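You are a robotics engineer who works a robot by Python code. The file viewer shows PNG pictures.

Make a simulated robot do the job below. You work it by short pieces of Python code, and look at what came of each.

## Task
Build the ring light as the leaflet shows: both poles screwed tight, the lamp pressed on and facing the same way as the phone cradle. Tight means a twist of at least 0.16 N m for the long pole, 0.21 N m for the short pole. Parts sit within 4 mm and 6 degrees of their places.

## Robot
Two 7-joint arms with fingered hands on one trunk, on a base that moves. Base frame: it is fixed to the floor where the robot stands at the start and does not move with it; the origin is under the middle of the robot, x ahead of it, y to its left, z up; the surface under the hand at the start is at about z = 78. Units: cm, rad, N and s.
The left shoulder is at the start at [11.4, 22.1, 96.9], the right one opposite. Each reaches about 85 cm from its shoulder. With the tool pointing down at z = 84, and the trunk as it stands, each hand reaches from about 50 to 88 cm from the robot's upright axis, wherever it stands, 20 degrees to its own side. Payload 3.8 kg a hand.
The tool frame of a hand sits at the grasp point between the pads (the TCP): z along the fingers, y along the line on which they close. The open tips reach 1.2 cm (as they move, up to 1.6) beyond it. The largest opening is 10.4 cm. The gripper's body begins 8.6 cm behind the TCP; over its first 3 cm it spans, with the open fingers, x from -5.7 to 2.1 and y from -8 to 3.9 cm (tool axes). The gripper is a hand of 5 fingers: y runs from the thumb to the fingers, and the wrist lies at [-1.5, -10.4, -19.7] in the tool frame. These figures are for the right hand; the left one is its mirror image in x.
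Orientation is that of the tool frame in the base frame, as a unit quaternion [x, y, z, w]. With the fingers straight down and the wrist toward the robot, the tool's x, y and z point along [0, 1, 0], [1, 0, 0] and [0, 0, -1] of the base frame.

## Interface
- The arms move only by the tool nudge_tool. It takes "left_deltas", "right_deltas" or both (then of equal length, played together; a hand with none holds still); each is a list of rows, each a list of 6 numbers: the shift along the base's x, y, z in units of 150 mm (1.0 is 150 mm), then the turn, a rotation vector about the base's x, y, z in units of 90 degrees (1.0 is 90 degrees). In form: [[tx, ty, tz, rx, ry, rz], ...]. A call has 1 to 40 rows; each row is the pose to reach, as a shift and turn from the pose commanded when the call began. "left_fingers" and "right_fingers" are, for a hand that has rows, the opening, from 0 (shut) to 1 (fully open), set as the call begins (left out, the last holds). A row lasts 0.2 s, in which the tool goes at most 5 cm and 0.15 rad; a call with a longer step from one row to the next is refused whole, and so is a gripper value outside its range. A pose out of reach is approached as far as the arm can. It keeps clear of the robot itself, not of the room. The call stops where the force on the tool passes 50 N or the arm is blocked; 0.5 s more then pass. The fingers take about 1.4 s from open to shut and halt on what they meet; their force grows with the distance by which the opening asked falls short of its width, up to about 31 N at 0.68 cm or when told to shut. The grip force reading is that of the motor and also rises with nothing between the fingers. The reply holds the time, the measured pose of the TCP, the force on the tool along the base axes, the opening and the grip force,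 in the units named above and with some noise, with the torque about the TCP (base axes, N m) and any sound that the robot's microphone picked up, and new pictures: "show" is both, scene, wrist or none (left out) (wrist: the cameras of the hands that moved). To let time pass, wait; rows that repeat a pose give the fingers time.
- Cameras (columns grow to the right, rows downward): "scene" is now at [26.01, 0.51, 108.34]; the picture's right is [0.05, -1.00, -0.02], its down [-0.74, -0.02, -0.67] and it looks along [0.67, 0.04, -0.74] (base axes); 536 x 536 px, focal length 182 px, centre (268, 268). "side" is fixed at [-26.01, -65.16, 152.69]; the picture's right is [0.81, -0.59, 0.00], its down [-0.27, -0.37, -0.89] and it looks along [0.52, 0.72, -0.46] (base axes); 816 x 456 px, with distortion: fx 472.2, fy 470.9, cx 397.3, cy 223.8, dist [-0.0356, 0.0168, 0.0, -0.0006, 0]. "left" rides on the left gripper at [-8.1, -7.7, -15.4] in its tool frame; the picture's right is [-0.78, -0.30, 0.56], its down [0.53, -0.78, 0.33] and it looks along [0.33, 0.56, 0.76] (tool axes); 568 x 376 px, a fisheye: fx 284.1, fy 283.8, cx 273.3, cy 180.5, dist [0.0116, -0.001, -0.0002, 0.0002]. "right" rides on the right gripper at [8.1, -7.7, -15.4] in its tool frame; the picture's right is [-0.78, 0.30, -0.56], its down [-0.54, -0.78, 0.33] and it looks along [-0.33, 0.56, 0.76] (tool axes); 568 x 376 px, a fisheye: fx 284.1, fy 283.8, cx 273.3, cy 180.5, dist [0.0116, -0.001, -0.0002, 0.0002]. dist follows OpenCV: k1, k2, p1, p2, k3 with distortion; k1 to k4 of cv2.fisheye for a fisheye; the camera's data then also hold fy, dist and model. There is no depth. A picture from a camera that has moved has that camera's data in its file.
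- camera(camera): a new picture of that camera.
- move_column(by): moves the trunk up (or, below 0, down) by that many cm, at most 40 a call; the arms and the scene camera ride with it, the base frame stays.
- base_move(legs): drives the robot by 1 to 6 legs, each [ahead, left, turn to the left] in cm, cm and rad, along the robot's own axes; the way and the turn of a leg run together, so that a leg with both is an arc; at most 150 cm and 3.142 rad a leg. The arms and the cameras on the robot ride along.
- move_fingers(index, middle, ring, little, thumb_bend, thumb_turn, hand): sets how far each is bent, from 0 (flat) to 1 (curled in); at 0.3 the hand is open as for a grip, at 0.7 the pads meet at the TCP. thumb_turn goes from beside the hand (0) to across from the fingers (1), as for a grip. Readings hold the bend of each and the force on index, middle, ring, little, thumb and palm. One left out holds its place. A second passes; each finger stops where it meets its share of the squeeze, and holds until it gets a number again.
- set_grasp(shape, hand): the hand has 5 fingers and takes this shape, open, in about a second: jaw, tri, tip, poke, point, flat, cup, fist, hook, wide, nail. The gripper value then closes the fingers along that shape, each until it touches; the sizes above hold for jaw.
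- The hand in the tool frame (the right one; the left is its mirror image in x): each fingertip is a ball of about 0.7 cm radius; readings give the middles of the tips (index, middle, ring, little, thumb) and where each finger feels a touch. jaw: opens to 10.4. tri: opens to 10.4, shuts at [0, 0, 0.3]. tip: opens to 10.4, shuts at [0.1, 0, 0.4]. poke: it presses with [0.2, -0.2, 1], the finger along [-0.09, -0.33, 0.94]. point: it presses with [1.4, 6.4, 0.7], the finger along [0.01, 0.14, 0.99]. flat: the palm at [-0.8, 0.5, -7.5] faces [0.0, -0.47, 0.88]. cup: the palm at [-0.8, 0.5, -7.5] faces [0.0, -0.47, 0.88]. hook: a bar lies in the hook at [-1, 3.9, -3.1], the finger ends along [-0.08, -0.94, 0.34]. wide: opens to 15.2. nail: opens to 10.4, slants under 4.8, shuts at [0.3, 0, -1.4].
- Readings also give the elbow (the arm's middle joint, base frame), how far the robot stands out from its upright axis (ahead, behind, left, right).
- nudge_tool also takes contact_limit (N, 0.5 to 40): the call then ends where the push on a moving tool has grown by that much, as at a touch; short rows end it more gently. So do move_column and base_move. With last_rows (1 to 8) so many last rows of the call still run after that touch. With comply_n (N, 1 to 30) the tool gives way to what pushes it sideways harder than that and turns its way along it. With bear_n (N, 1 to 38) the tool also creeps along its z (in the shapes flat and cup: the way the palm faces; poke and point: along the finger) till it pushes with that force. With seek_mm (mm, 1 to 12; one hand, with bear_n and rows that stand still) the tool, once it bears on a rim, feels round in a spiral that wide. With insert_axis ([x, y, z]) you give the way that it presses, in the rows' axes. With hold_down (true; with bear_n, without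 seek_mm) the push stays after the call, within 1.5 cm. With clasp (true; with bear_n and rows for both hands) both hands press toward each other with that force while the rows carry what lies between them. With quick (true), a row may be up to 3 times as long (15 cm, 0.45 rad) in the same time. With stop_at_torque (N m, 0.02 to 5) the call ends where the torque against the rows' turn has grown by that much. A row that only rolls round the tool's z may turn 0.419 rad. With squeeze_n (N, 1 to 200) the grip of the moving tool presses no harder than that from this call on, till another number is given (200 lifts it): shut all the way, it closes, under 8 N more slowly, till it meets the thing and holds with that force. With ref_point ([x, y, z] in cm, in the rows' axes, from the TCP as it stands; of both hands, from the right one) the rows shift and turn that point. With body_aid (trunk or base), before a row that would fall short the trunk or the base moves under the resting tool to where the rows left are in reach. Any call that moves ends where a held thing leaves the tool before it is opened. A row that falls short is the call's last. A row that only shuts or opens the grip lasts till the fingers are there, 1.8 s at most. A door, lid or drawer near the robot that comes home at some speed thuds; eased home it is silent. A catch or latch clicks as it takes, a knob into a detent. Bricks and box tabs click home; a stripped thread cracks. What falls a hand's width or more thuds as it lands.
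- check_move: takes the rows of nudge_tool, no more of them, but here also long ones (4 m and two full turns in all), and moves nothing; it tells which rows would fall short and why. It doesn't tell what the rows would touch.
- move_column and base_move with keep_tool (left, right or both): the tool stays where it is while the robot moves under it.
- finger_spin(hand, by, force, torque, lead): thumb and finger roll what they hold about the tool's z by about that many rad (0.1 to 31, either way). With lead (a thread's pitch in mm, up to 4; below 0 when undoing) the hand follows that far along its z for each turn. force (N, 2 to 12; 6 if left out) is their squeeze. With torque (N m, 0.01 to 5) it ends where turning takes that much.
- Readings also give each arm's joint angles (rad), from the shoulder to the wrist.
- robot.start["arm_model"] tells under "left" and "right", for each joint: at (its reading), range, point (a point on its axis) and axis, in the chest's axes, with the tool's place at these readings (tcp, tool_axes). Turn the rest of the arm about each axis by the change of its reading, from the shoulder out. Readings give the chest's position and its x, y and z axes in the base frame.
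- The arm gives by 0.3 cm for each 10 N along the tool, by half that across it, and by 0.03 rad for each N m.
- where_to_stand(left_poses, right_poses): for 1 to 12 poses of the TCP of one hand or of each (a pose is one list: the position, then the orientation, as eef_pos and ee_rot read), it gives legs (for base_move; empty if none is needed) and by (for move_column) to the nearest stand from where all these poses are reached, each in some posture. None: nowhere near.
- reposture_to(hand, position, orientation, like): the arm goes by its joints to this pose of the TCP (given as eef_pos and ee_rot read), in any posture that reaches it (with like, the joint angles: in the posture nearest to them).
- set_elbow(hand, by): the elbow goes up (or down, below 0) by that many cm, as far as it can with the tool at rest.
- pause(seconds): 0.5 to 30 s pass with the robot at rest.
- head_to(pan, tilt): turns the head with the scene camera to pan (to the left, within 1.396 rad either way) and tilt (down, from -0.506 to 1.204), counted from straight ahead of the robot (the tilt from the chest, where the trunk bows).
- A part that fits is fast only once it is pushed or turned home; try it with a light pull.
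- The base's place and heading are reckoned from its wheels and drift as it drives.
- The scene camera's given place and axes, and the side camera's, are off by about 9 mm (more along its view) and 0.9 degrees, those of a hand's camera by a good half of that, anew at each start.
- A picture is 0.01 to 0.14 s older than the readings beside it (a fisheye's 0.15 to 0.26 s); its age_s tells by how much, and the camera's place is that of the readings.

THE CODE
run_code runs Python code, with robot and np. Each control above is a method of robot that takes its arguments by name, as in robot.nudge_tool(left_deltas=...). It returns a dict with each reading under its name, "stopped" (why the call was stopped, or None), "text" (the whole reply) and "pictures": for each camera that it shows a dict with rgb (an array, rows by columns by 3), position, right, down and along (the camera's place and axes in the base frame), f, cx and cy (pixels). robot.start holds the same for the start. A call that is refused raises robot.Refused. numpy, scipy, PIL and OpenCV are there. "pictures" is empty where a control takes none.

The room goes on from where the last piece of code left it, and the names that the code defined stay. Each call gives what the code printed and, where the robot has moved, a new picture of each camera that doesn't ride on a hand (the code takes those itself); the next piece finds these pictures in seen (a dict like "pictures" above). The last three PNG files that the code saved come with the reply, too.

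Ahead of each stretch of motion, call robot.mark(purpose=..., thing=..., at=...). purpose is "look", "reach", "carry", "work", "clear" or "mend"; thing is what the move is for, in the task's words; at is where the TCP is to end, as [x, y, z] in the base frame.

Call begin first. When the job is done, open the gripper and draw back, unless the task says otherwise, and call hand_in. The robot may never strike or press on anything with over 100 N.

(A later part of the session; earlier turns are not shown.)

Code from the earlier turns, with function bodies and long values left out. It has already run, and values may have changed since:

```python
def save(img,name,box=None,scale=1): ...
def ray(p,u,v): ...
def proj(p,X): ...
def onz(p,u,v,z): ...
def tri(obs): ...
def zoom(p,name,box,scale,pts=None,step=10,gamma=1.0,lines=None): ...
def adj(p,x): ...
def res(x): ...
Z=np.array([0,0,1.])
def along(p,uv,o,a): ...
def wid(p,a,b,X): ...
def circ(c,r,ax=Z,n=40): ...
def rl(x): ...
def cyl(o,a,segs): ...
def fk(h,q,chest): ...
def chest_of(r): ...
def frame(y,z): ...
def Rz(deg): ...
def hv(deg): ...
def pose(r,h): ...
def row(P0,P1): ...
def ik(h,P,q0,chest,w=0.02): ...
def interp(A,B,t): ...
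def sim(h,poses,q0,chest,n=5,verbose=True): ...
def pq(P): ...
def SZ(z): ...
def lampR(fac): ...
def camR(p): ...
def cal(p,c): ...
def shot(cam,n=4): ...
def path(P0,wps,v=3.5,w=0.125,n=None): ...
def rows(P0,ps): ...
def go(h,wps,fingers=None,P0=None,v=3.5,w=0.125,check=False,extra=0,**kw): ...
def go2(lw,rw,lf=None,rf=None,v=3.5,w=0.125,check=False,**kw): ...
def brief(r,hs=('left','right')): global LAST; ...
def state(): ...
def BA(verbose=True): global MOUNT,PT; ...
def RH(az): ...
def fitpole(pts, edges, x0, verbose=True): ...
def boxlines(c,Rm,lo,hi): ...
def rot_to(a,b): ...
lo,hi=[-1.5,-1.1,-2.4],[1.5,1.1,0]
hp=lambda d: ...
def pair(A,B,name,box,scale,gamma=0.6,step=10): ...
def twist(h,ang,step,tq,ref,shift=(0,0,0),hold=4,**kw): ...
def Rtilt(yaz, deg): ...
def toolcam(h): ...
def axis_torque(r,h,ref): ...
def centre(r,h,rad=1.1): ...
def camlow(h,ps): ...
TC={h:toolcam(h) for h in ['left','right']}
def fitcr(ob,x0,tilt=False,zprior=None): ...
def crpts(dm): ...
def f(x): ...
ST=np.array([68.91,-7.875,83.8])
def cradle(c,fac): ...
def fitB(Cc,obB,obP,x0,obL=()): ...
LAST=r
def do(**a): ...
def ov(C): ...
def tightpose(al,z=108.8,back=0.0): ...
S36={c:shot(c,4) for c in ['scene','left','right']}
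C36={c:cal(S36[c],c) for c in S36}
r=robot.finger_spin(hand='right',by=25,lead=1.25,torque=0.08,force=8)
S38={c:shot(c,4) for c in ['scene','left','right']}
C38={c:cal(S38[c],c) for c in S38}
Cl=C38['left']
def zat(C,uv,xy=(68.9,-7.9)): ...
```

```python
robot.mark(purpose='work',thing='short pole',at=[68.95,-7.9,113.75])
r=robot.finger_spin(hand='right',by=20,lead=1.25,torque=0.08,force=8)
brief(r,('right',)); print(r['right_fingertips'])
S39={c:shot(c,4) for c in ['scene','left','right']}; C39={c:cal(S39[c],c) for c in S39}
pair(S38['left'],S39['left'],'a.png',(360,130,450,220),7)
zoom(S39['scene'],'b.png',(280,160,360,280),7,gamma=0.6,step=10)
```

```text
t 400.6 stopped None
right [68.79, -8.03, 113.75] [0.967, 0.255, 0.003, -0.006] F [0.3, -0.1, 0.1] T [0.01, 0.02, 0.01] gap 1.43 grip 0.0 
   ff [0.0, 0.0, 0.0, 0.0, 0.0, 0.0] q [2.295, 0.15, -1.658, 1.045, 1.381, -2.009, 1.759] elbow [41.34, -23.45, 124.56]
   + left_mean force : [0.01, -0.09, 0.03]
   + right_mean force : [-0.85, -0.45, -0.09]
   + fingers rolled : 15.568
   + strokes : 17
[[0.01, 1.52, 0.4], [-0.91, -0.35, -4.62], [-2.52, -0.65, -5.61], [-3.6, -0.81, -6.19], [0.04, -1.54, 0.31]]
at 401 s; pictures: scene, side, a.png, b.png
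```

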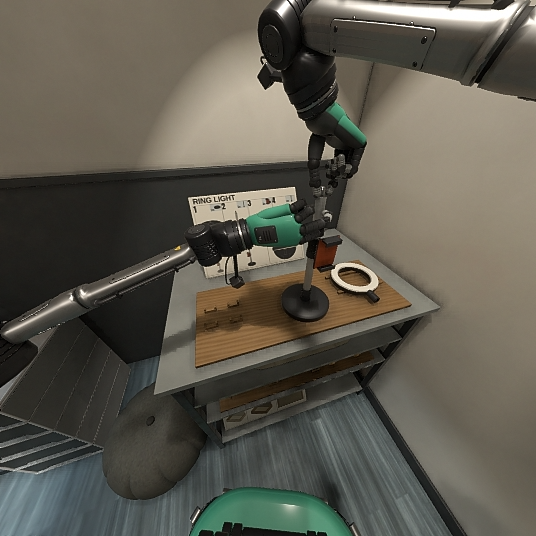

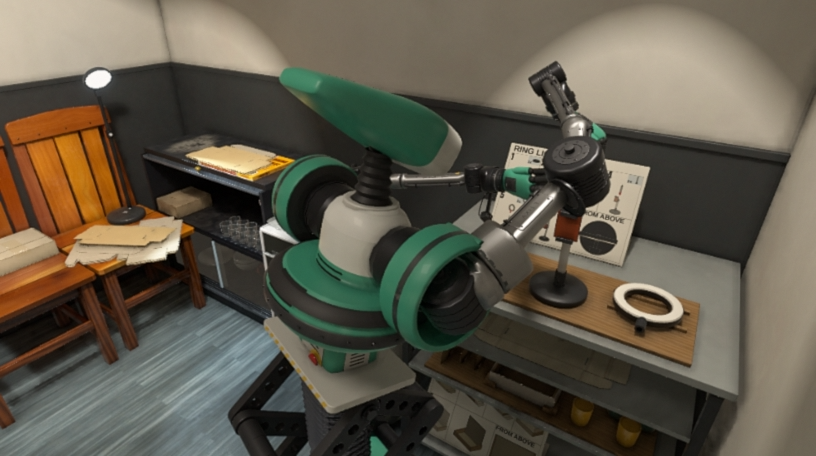

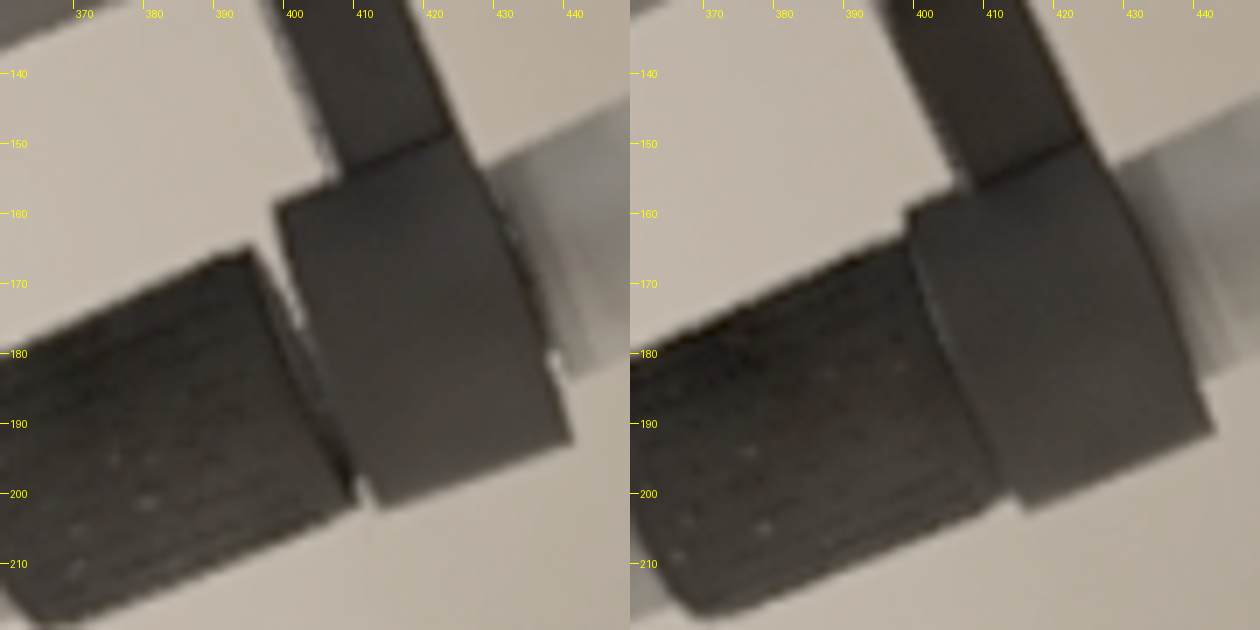

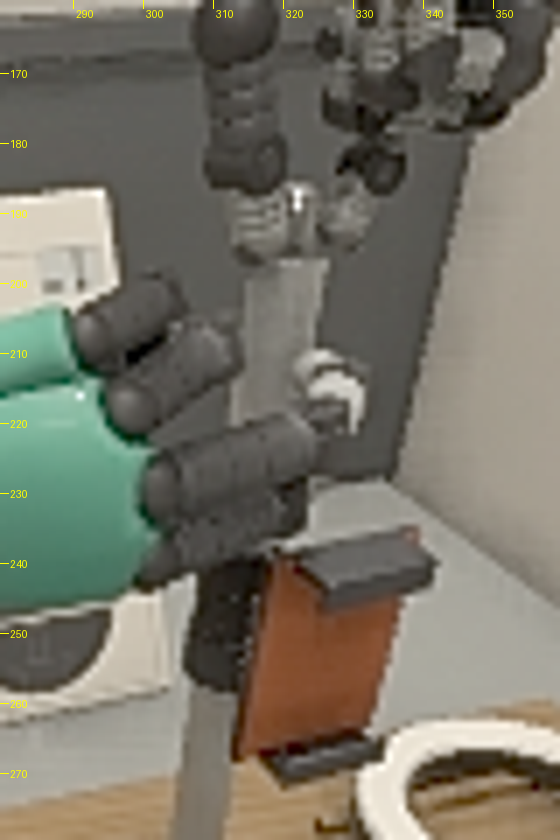

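```python
robot.mark(purpose='work',thing='short pole',at=[68.9,-7.95,113.7])
r=robot.finger_spin(hand='right',by=5,lead=1.25,torque=0.06,force=8)
brief(r,('right',)); print(r['right_fingertips'])
S40={c:shot(c,4) for c in ['scene','left','right','side']}; C40={c:cal(S40[c],c) for c in S40}
pair(S39['left'],S40['left'],'a.png',(280,60,460,220),3.5)
zoom(S40['scene'],'b.png',(280,160,360,280),7,gamma=0.6,step=10)
```

```text
t 419.5 stopped None
right [68.84, -8.04, 113.76] [0.967, 0.255, 0.003, -0.006] F [0.8, 0.5, 0.1] T [-0.05, 0.02, -0.01] gap 1.1 grip 0.1 
   ff [0.1, 0.0, 0.0, 0.0, 0.1, 0.0] q [2.295, 0.15, -1.658, 1.042, 1.381, -2.009, 1.758] elbow [41.0, -23.75, 124.17]
   + left_mean force : [0.13, -0.16, 0.03]
   + right_mean force : [0.02, -0.05, 0.35]
   + fingers rolled : 5.009
   + strokes : 8
[[0.57, 1.24, 0.54], [-0.95, -0.27, -5.05], [-2.37, -0.67, -5.89], [-3.55, -0.7, -6.52], [-0.52, -1.49, 0.33]]
at 420 s; pictures: scene, side, a.png, b.png
```

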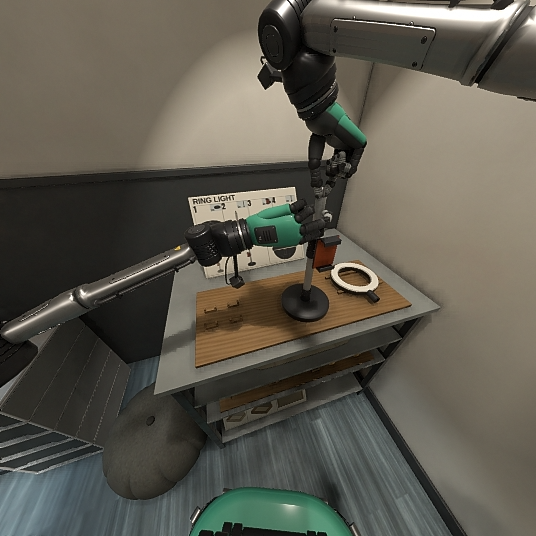

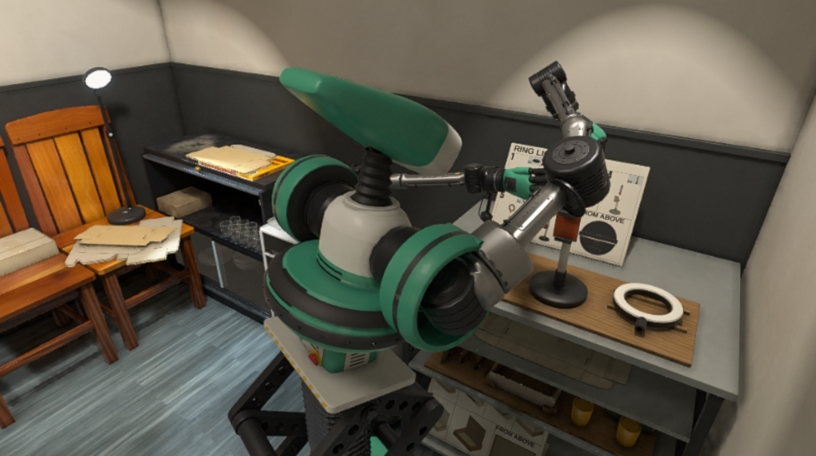

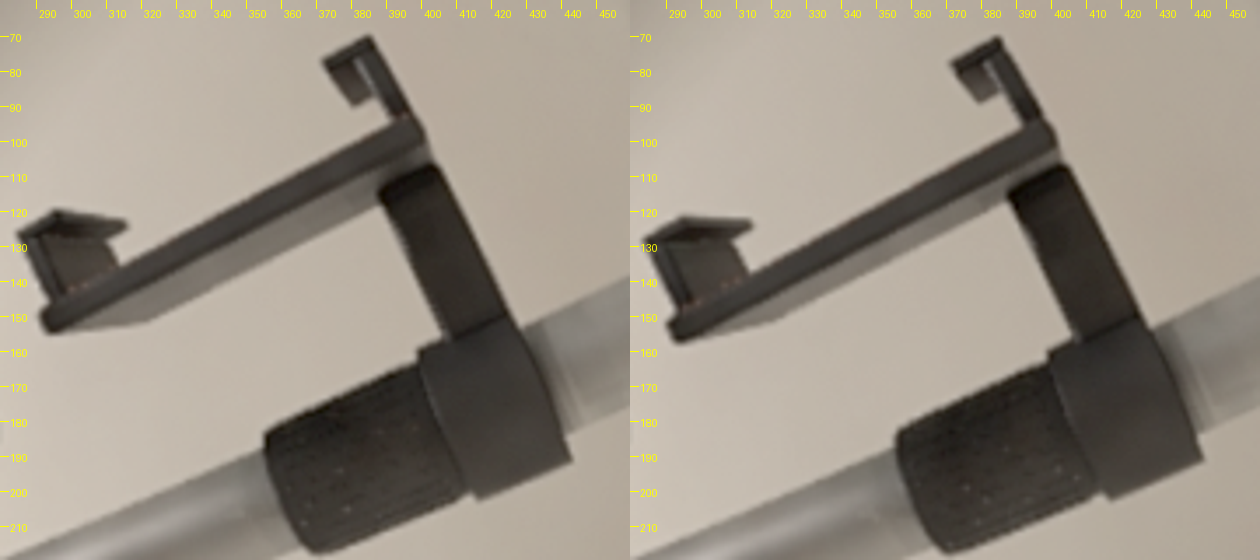

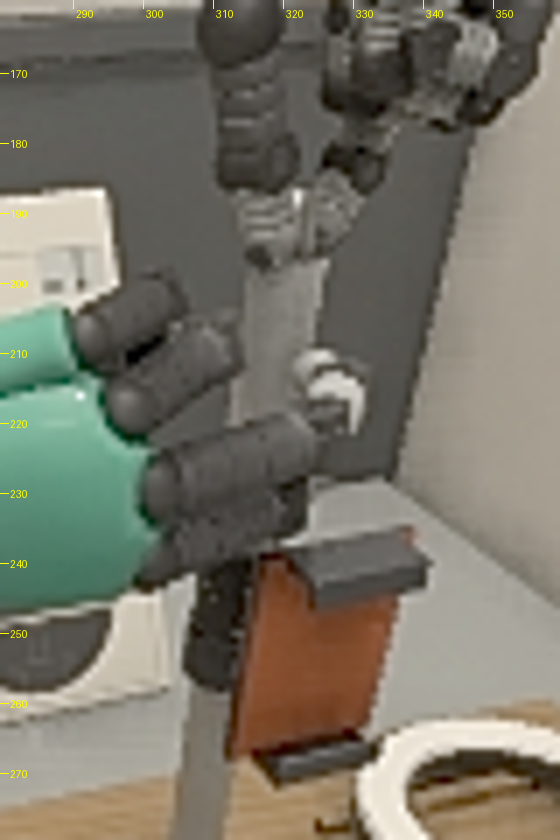

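```python
from scipy.ndimage import map_coordinates
def prof(S,p0,p1,wd=5,n=200):
    g=S['rgb'].astype(float).mean(2); p0=np.array(p0,float); p1=np.array(p1,float); d=p1-p0; L=np.linalg.norm(d); d/=L; nn=np.array([-d[1],d[0]])
    t=np.linspace(0,L,n); out=0
    for k in np.linspace(-wd,wd,11):
        P=p0+np.outer(t,d)+k*nn; out=out+map_coordinates(g,[P[:,1],P[:,0]],order=1)
    return t,out/11
def edge(S,p0,p1,wd=5):
    t,v=prof(S,p0,p1,wd); m=(v[:20].mean()+v[-20:].mean())/2; i=np.argmax((v-m)*np.sign(v[0]-m)<0); return t[i-1]+(t[i]-t[i-1])*(v[i-1]-m)/(v[i-1]-v[i])
for nm,S in [('36',S36),('38',S38),('39',S39),('40',S40)]:
    e1=edge(S['left'],(345,206.5),(368,197.5)); e2=edge(S['left'],(426,173),(446,165))
    print(nm,round(e1,2),round(e2,2),'diff',round(e1-e2,2))
print(np.linalg.norm(proj(C40['left'],SZ(102.7))-proj(C40['left'],SZ(101.7))))
pair(S39['left'],S40['left'],'a.png',(345,150,425,225),8,gamma=0.45)
```

```text
36 8.25 12.58 diff -4.33
38 10.18 11.95 diff -1.77
39 14.06 12.64 diff 1.42
40 14.72 13.0 diff 1.72
14.03298290619185
at 420 s; pictures: a.png
```

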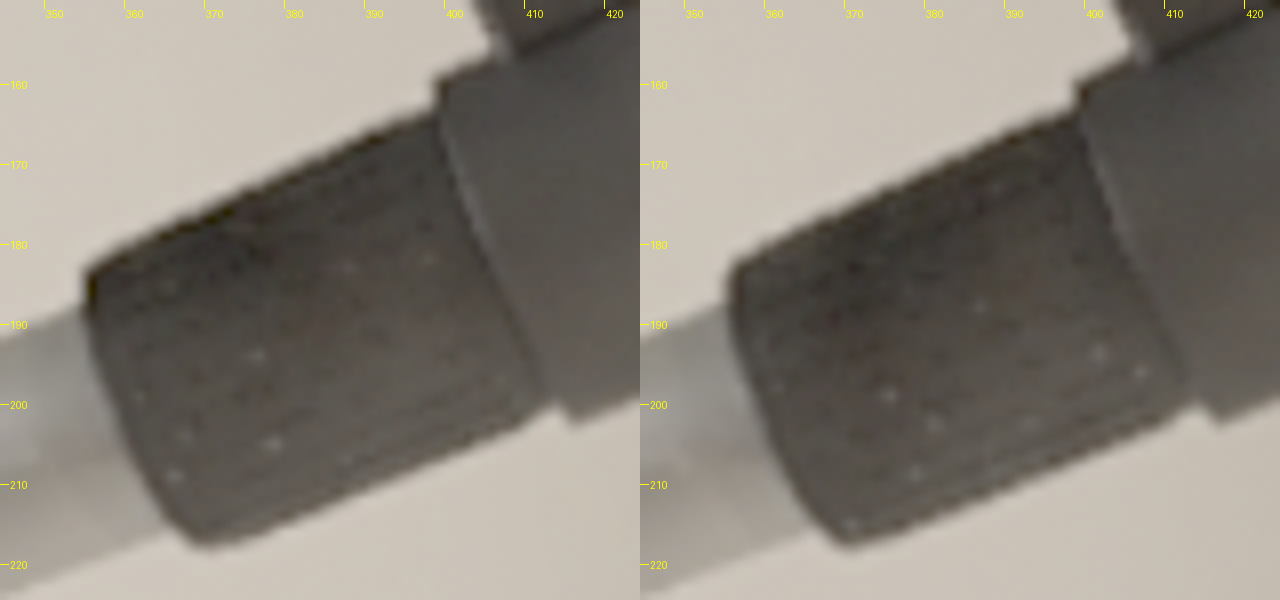

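```python
print(lo,hi)
def grid(lo_,hi_,st=1.0):
    ax=[np.linspace(l,h,max(2,int((h-l)/st)+1)) for l,h in zip(lo_,hi_)]
    return np.stack(np.meshgrid(*ax),-1).reshape(-1,3)
def handpts(h,op=1.0):
    w=0.7+op/2+0.8
    P=[grid((-1.8,-w,-2),(1.6,w,1.1)),grid((-5.0,-w-1.5,-5),(2.2,w+1.8,-2)),grid((-5.8,-6.0,-8.6),(2.4,4.5,-5)),grid((-5.7,-8,-12),(2.1,3.9,-8.6))]
    ax=np.array([0,-0.62,-0.78]); c=np.array([-1.5,-10.4,-19.7])
    for t in np.arange(-9,4.1,1.0): P.append(circ(c+ax*t,4.2,ax,16))
    P=np.concatenate(P)
    if h=='left': P=P*[-1,1,1]
    B=np.concatenate(boxlines(TC[h]['position'],camR(TC[h]),lo,hi))
    cc=B.mean(0); wr=c*([-1,1,1] if h=='left' else 1)
    br=np.array([cc+(wr-cc)*t for t in np.linspace(0,1,10)])
    return np.concatenate([P,B,br])
from scipy.spatial import cKDTree
def standpts(fac,top=114.1):
    P=[circ(SZ(z),1.1 if not 97.3<z<102.7 else 1.6,Z,12) for z in np.arange(82.5,top,0.7)]
    Rm=Rz(fac); c=SZ(0)
    P.append(grid((4.6,-2.7,97.3),(5.05,2.7,105.2),0.5)@Rm.T+c); P.append(grid((5,-1.8,104.2),(6.9,1.8,105.2),0.5)@Rm.T+c); P.append(grid((5,-1.8,97.3),(6.9,1.8,98.5),0.5)@Rm.T+c); P.append(grid((1.5,-0.6,97.6),(4.6,0.6,99),0.5)@Rm.T+c)
    return np.concatenate(P)
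def clear(h,ps,obst,op=1.0):
    T=cKDTree(obst); H=handpts(h,op); out=[]
    for p,Rm in ps:
        d,i=T.query(H@Rm.T+p); k=d.argmin(); out.append((round(float(d[k]),1),np.round(H[k]).astype(int).tolist()))
    return out
zoom(S40['scene'],'b.png',(280,200,390,330),7,gamma=0.6,step=10,lines=[proj(C40['scene'],l) for l in cradle(SZ(97.4),196)])
ob=standpts(196)
for yaw,azp,tl in [(90,-90,10),(60,-80,10),(45,-75,10),(45,-60,10),(30,-70,10),(30,-50,0),(45,-75,0)]:
    P=(SZ(83.0)+5.7*hv(azp),Rtilt(yaw,tl)); print(yaw,azp,tl,clear('right',[P],ob,0.5))
```

```text
[-1.5, -1.1, -2.4] [1.5, 1.1, 0]
90 -90 10 [(1.1, [0, 4, -5])]
60 -80 10 [(0.5, [2, 4, -5])]
45 -75 10 [(1.4, [2, 4, -9])]
45 -60 10 [(2.0, [2, 2, -6])]
30 -70 10 [(2.1, [2, 2, -6])]
30 -50 0 [(0.4, [6, -8, -16])]
45 -75 0 [(1.5, [2, 2, -9])]
at 420 s; pictures: b.png
```

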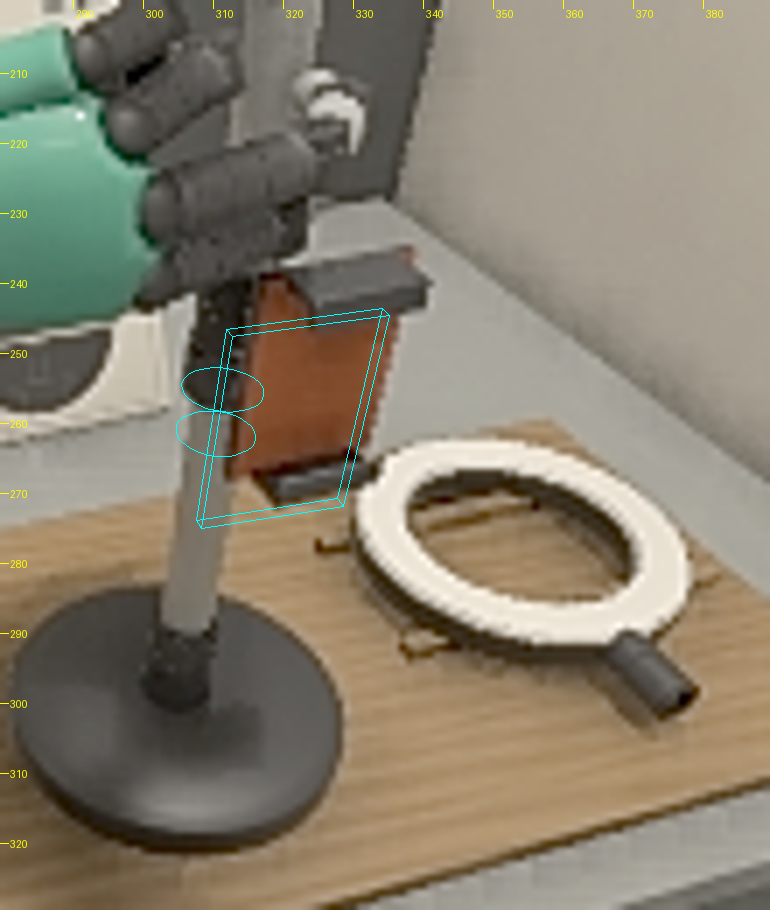

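```python
s=state(); pr,Rr=s['right']
ob=standpts(199)
HB=(SZ(83.0)+5.6*hv(-70),Rtilt(40,10))
rw=[(pr+[0,0,2.6],Rtilt(-56,0)),(np.array([70.5,-13,117.3]),Rtilt(-32,0)),(np.array([73,-18,110]),Rtilt(8,4)),(np.array([72.5,-16.5,96]),Rtilt(36,8)),(HB[0]+[0,0,0.8],HB[1])]
ps=path(s['right'],rw,3.5,0.125)
print(len(ps))
Lp=np.concatenate([handpts('left',5)@P[1].T+P[0] for P in [s['left'],tightpose(-38,back=1.2)]])
for P,c1,c2 in zip(ps,clear('right',ps,ob,1.8),clear('right',ps,Lp,1.8)): print(np.round(P[0],1),c1,c2)
q=sim('right',rw,LAST['right_joint angles'],chest_of(LAST))
print(robot.check_move(right_deltas=rows(s['right'],ps))['text'])
print(clear('left',[tightpose(al) for al in (-38,-50,-62,-75)],np.concatenate([ob[np.linalg.norm(ob[:,:2]-ST[:2],axis=1)>2],handpts('right',1)@HB[1].T+HB[0]]),2.2))
```

```text
20
[ 68.8  -8.  114.5] (0.3, [0, 1, 1]) (0.5, [-1, -1, 1])
[ 68.8  -8.  116.4] (1.3, [0, -1, 1]) (1.3, [-2, -1, 1])
[ 69.1  -9.  116.9] (1.8, [2, -1, 1]) (1.7, [-2, -2, 1])
[ 69.7 -10.8 117.2] (2.1, [0, -2, 1]) (2.1, [-2, -2, 1])
[ 70.4 -12.6 117.3] (2.4, [2, -2, 1]) (3.5, [-1, -2, 1])
[ 70.9 -13.9 117.1] (3.2, [2, -2, 1]) (4.3, [2, -2, 1])
[ 71.5 -15.1 116.3] (4.1, [2, -2, 1]) (4.1, [2, -2, 1])
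[ 72.1 -16.3 115.1] (5.3, [2, -4, -2]) (3.9, [2, -2, 1])
[ 72.6 -17.2 113.4] (5.9, [2, -4, -2]) (4.3, [2, -2, 1])
[ 72.9 -17.8 111.6] (6.8, [2, -3, -2]) (4.6, [2, -4, -2])
[ 73.  -18.  109.5] (7.2, [2, -2, -5]) (4.7, [2, -3, -2])
[ 72.9 -17.8 106.9] (6.7, [2, -4, -2]) (4.5, [2, -3, -2])
[ 72.9 -17.5 103.9] (6.0, [2, -4, -2]) (4.3, [2, -2, -5])
[ 72.7 -17.1 100.3] (5.8, [2, -3, -5]) (4.0, [2, -1, -7])
[ 72.5 -16.6  96.8] (5.3, [2, 3, -5]) (3.9, [2, 1, -11])
[ 72.3 -16.   93.3] (4.5, [2, 3, -6]) (4.3, [2, 3, -12])
[ 71.9 -15.1  89.8] (3.5, [2, 3, -7]) (5.6, [8, -6, -17])
[ 71.3 -14.1  86.5] (2.6, [2, 4, -11]) (7.4, [8, -6, -17])
[ 70.9 -13.4  84.5] (2.0, [2, 3, -7]) (8.4, [1, -5, -19])
[ 70.8 -13.1  83.8] (1.8, [2, 3, -9]) (8.6, [1, -6, -20])
   [ 68.8  -8.  116.4] q [ 2.46  0.11 -1.89  1.    1.6  -1.88  1.65] err 0.00 worst 0.00 elbow [ 39. -22. 128.] wrist [ 62.  -0. 136.]
   [ 70.5 -13.  117.3] q [ 2.4   0.39 -1.71  1.21  1.44 -1.72  1.27] err 0.00 worst 0.00 elbow [ 39. -30. 126.] wrist [ 61.  -9. 137.]
   [ 73 -18 110] q [ 2.04  0.77 -1.39  1.49  1.34 -1.36  0.6 ] err 0.00 worst 0.00 elbow [ 38. -40. 116.] wrist [ 62. -21. 129.]
   [ 72.5 -16.5  96. ] q [ 1.58  0.9  -1.19  1.61  1.42 -1.02  0.05] err 0.00 worst 0.00 elbow [ 36. -43. 107.] wrist [ 63. -25. 114.]
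   [ 70.8 -13.1  83.8] q [ 1.24  0.86 -1.11  1.66  1.22 -0.82  0.02] err 0.00 worst 0.00 elbow [ 35. -42. 100.] wrist [ 61. -23. 101.]
every row is in reach
right fingertips at the last pose, as now bent (base frame): [[71.5, -11.8, 83.5], [70.5, -14.6, 88.7], [71.0, -16.1, 89.4], [71.7, -17.1, 90.0], [70.0, -14.4, 83.2]]
[(1.1, [-2, 2, -7]), (1.4, [-2, 3, -6]), (1.6, [-2, 3, -6]), (1.7, [-2, 4, -5])]
at 420 s; pictures: scene, side
```

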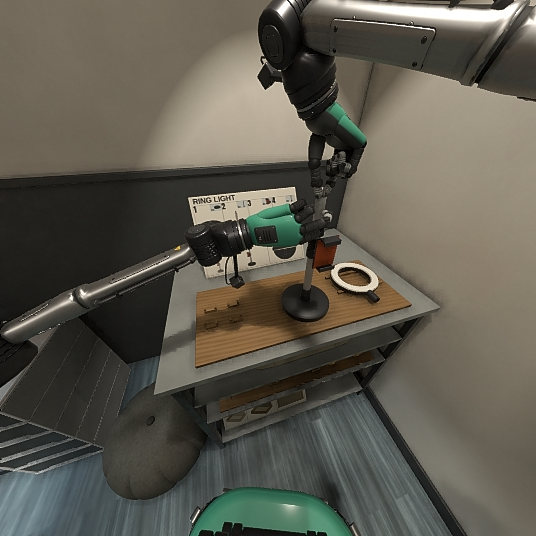

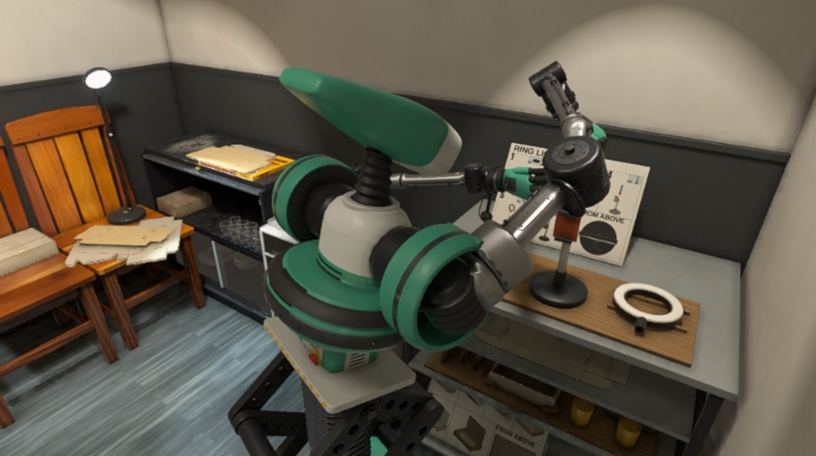

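```python
s=state(); pr,Rr=s['right']
rw[0]=(pr+[0,0,2.8],Rtilt(-57,0))
ps=path(s['right'],rw,3.3,0.12,n=23)
ps=[(pr+[0,0,0.25],Rr)]+ps
n=len(ps)
LP=tightpose(-38,z=109.1,back=1.3)
lps=[s['left']]*(n-9)+path(s['left'],[LP],1,0.1,n=9)
robot.mark(purpose='reach',thing='base',at=[float(x) for x in ps[-1][0]])
r=do(right_deltas=rows(s['right'],ps),left_deltas=rows(s['left'],lps),right_fingers=0.2)
print(r['right_fingertips'])
S41={c:shot(c,3) for c in ['scene','left','right']}; C41={c:cal(S41[c],c) for c in S41}
o=np.array([68.9,-7.9,99.45]); a=Z
zoom(S41['left'],'a.png',(160,60,480,300),3,gamma=0.7,step=20,lines=ov(C41['left']))
zoom(S41['scene'],'b.png',(270,170,390,330),6,gamma=0.6,step=10)
zoom(S41['right'],'c.png',(0,0,568,376),2,gamma=0.7,step=40)
```

```text
t 424.7 stopped None
left [69.86, -8.2, 108.99] [0.66, -0.155, 0.668, 0.308] F [0.6, -0.1, -0.2] T [-0.03, 0.02, -0.01] gap 5.2 grip 0.0 
   ff [0.1, 0.0, 0.0, 0.0, 0.0, 0.1] q [1.403, 0.623, -1.183, 1.663, -0.25, 0.347, 0.141] elbow [40.05, 37.17, 101.56]
right [70.87, -13.06, 83.92] [0.421, 0.903, 0.08, 0.033] F [0.1, 0.5, -0.6] T [0.01, -0.01, -0.03] gap 2.0 grip 0.0 
   ff [0.0, 0.0, 0.1, 0.0, 0.0, 0.0] q [1.695, 0.911, -1.702, 1.663, 1.426, -0.565, 0.115] elbow [36.13, -43.28, 107.53]
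   + left joints allow a turn about the tool's z of : [1.571, -1.745]
   + right joints allow a turn about the tool's z of : [0.0, 0.0]
[[0.02, 1.69, 0.38], [-0.86, -0.4, -4.74], [-2.53, -0.67, -5.64], [-3.62, -0.83, -6.2], [0.07, -1.81, 0.22]]
at 425 s; pictures: scene, side, a.png, b.png, c.png
```

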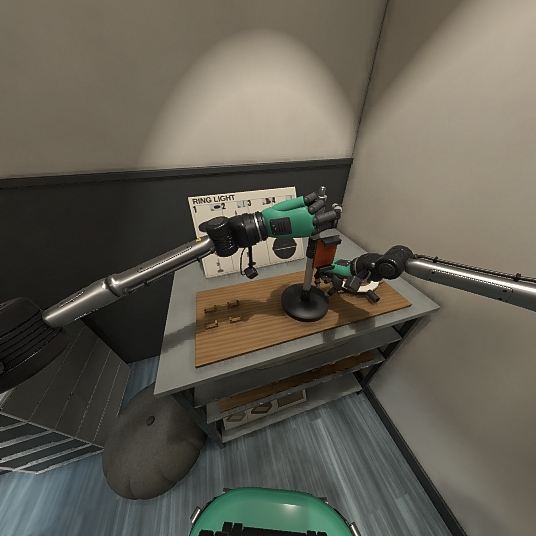

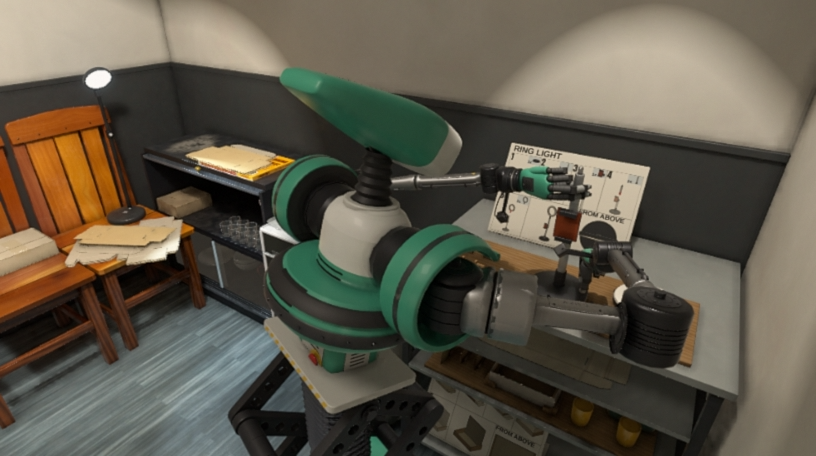

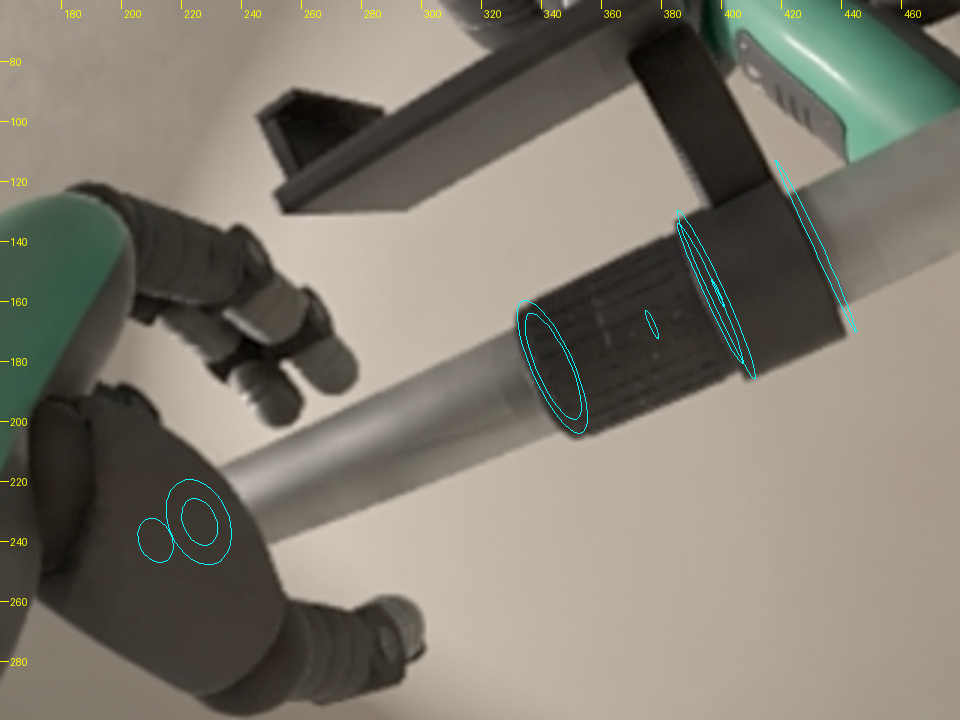

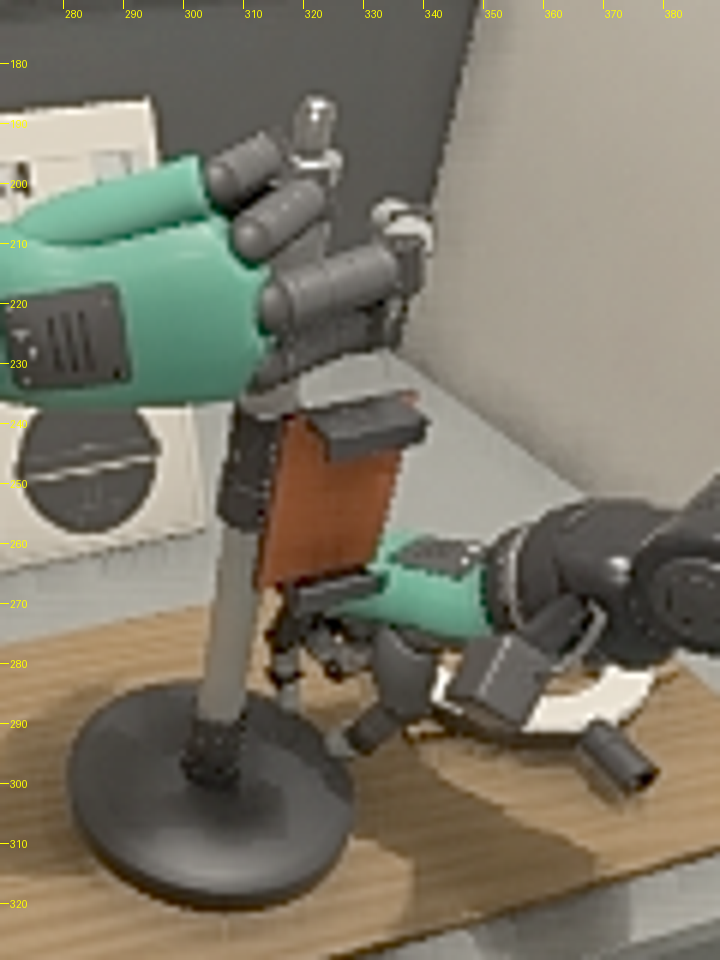

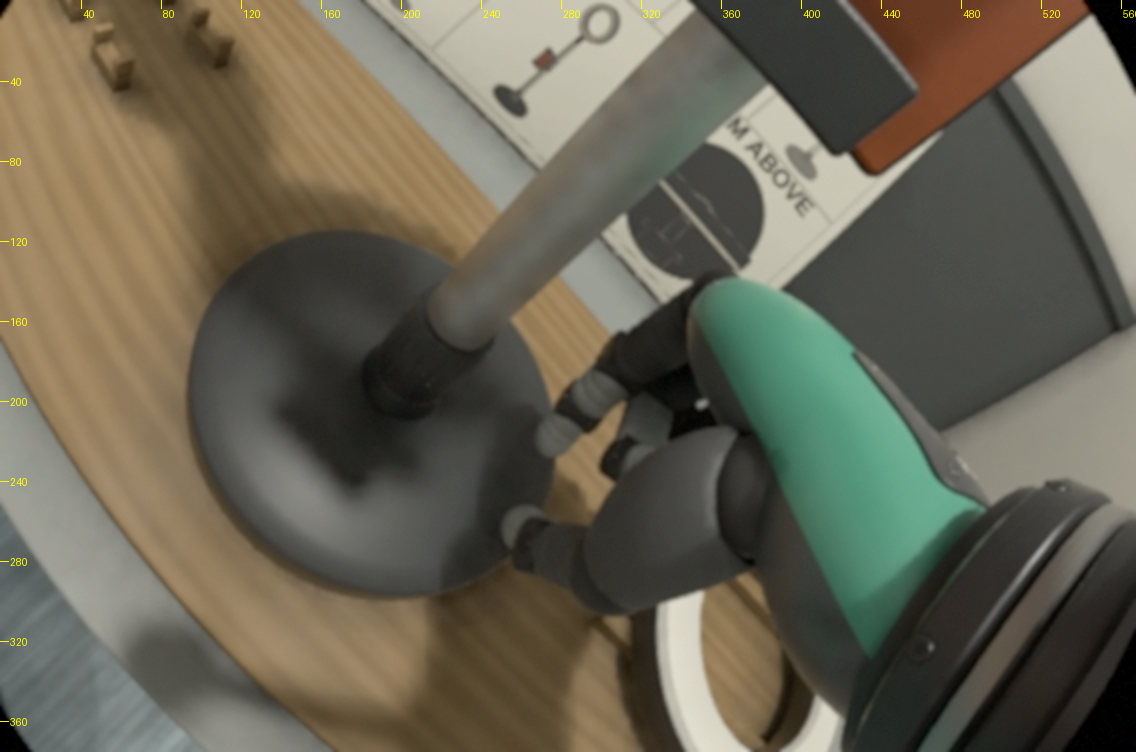

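```python
robot.mark(purpose='work',thing='base',at=[70.85,-13.1,82.9])
r=do(right_deltas=[[0,0,-0.3/15,0,0,0],[0,0,-0.6/15,0,0,0]]+[[0,0,-0.7/15,0,0,0]]*6,right_fingers=0.05,bear_n=14,insert_axis=[0,0,-1],hold_down=True)
print(r['right_fingertips'])
```

```text
t 426.8 stopped None
right [70.87, -13.08, 83.07] [0.42, 0.903, 0.083, 0.036] F [-1.4, -0.8, 13.0] T [-0.03, 0.12, -0.03] gap 0.6 grip 0.0 
   ff [0.1, 0.0, 0.0, 0.1, 14.1, 0.0] q [1.672, 0.902, -1.7, 1.649, 1.414, -0.545, 0.112] elbow [36.37, -43.26, 107.18]
   + left_mean force : [-0.04, -0.08, -0.11]
   + right_mean force : [-1.64, -1.52, 13.63]
   + right_still pressing with : 14
   + right_touch : [None, None, None, None, [0.43, -1.18, 1.29]]
   + right joints allow a turn about the tool's z of : [0.0, 0.0]
[[-0.03, 0.92, 0.38], [-0.86, -0.4, -4.74], [-2.52, -0.69, -5.59], [-3.69, -0.87, -6.11], [0.01, -0.9, 0.32]]
at 427 s; pictures: scene, side
```

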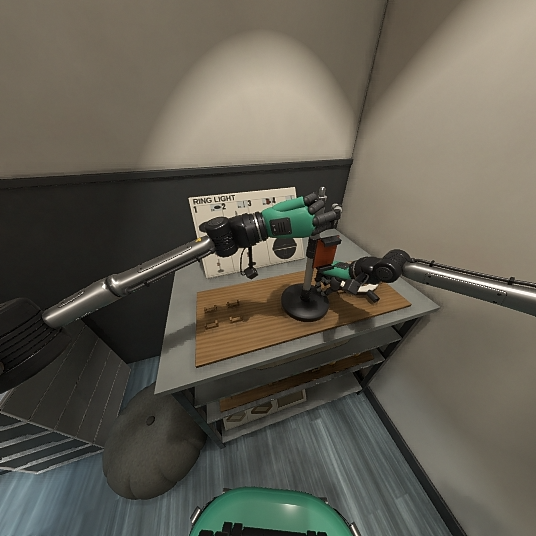

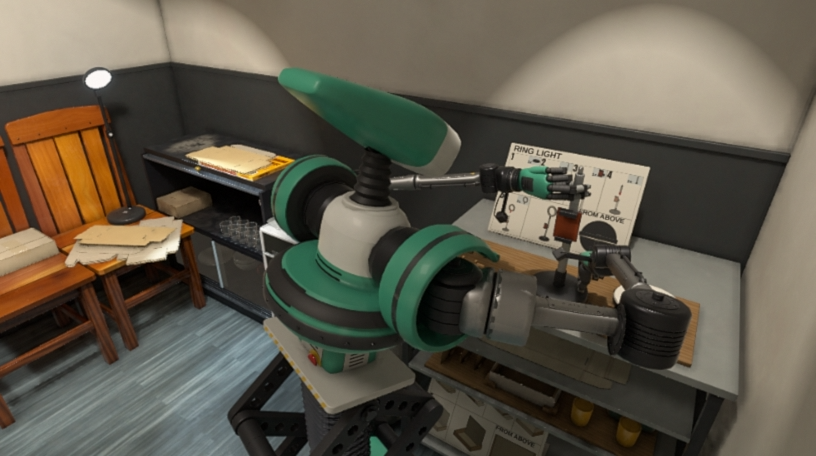

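```python
robot.mark(purpose='reach',thing='short pole',at=[float(x) for x in tightpose(-38,109.1,0.6)[0]])
d=hv(-38)*0.7
r=do(left_deltas=[[float(d[0]*t/15),float(d[1]*t/15),0,0,0,0] for t in (0.4,0.8,1)],left_fingers=0.36)
r=do(left_deltas=[[0,0,0,0,0,0]]*6,left_fingers=0.0)
print(r['left_fingertips'],r['right_wrist_force'])
pl,Rl=pose(r,'left'); REF2=Rl.T@(np.array([68.9,-7.88,pl[2]])-pl); print(REF2, axis_torque(r,'left',REF2))
S42={c:shot(c,3) for c in ['scene','left']}; C42={c:cal(S42[c],c) for c in S42}
zoom(S42['left'],'a.png',(160,60,480,300),3,gamma=0.7,step=20,lines=ov(C42['left']))
```

```text
t 428.7 stopped None
left [70.46, -8.63, 108.98] [0.659, -0.155, 0.669, 0.308] F [0.3, 0.5, -0.6] T [0.01, -0.01, 0.01] gap 3.68 grip 0.1 
   ff [0.0, 0.1, 0.0, 0.1, 0.0, 0.0] q [1.408, 0.593, -1.185, 1.623, -0.253, 0.358, 0.136] elbow [40.23, 36.15, 101.46]
   + right_still pressing with : 14
   + right_touch : [None, None, None, None, [0.41, -1.28, 1.21]]
   + left joints allow a turn about the tool's z of : [1.571, -1.745]
t 431.6 stopped None
left [70.57, -8.94, 109.01] [0.658, -0.155, 0.669, 0.308] F [3.2, -2.7, -0.4] T [0.04, 0.03, -0.04] gap 0.0 grip 30.7 
   ff [18.1, 9.0, 0.0, 0.0, 34.5, 0.0] q [1.412, 0.59, -1.187, 1.618, -0.253, 0.36, 0.138] elbow [40.52, 35.89, 101.92]
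   + left_mean force : [1.04, -1.21, 0.51]
   + left_touch : [[-0.94, 0.99, -1.61], [1.0, 1.36, -1.2], None, None, [-0.05, -0.6, -1.05]]
   + right_mean force : [1.49, 1.77, 14.09]
   + right_still pressing with : 14
   + right_touch : [None, None, None, None, [0.24, -1.32, 1.26]]
   + left joints allow a turn about the tool's z of : [1.571, -1.745]
[[-0.9, 0.42, 0.32], [0.85, 0.01, 0.17], [2.44, -0.61, -6.43], [3.64, -0.54, -6.98], [0.0, -0.57, 0.13]] [2.0, 2.9, 13.3]
[ 0.127  0.222 -1.961] -0.04918299999999985
at 432 s; pictures: scene, side, a.png
```

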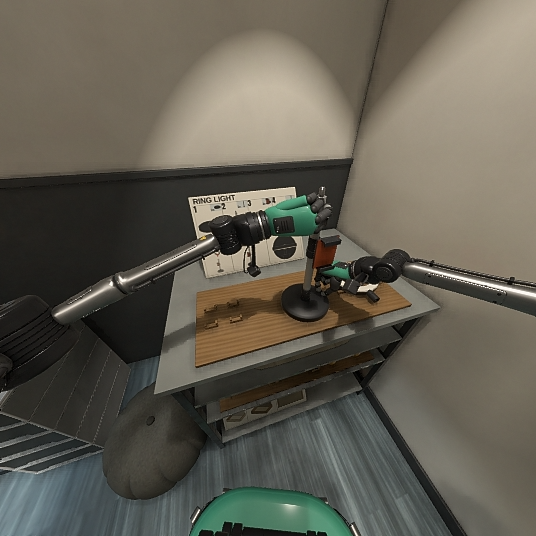

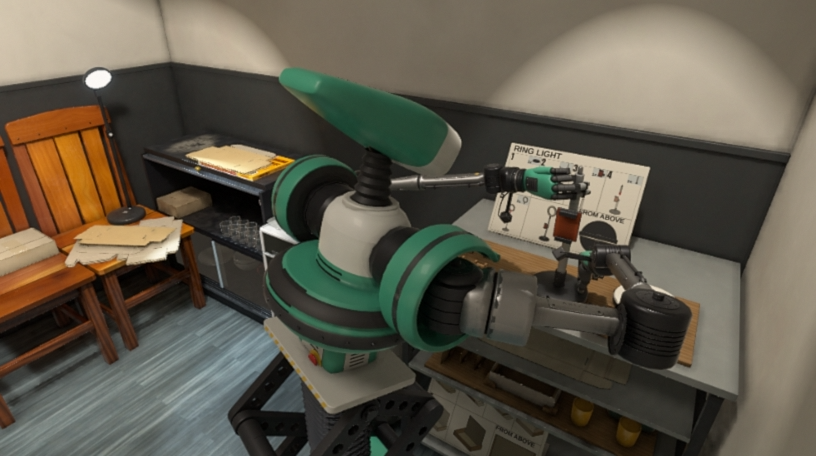

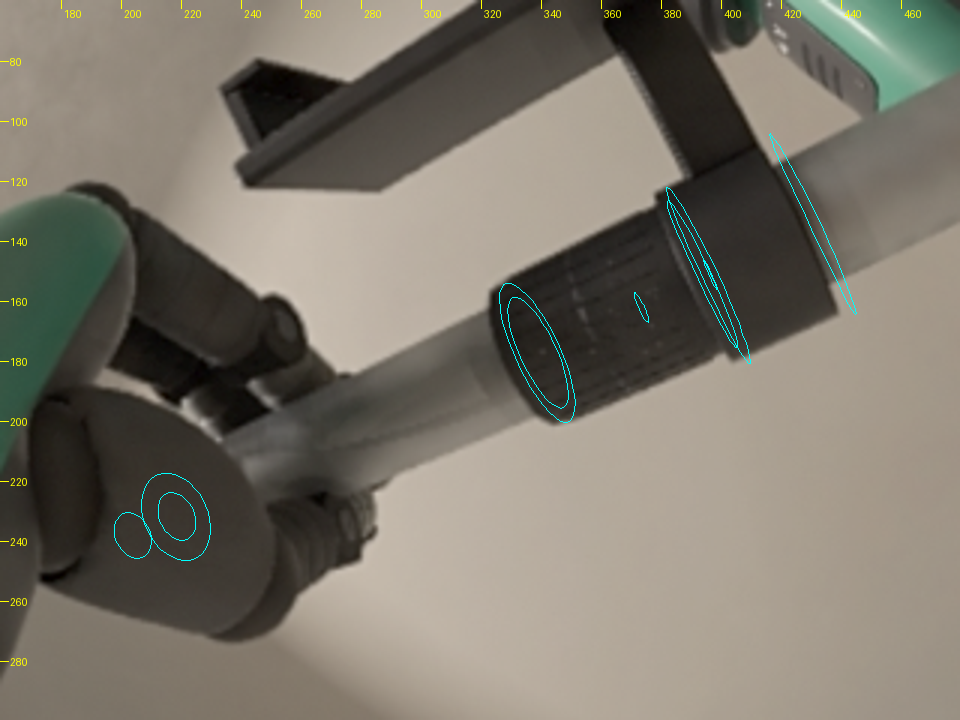

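```python
S42['right']=shot('right',3); C42['right']=cal(S42['right'],'right')
S42['side']=shot('side',3)
pair(S41['scene'],S42['scene'],'a.png',(270,175,350,330),6)
pair(S41['right'],S42['right'],'b.png',(80,0,480,320),1.8,step=40)
T=TC['left']
eds=[(T,1.1,(283,182.5),1),(T,1.1,(320,164.5),1),(T,1.1,(296,217),1),(T,1.1,(335,200),1),(T,1.375,(329,153.5),0.7),(T,1.375,(375,131),0.7),(T,1.375,(347,201),0.7),(T,1.375,(395,180),0.7)]
zoom(S42['left'],'c.png',(260,100,460,240),5,gamma=0.6,step=10,pts=[e[2] for e in eds])
```

```text
at 432 s; pictures: a.png, b.png, c.png
```

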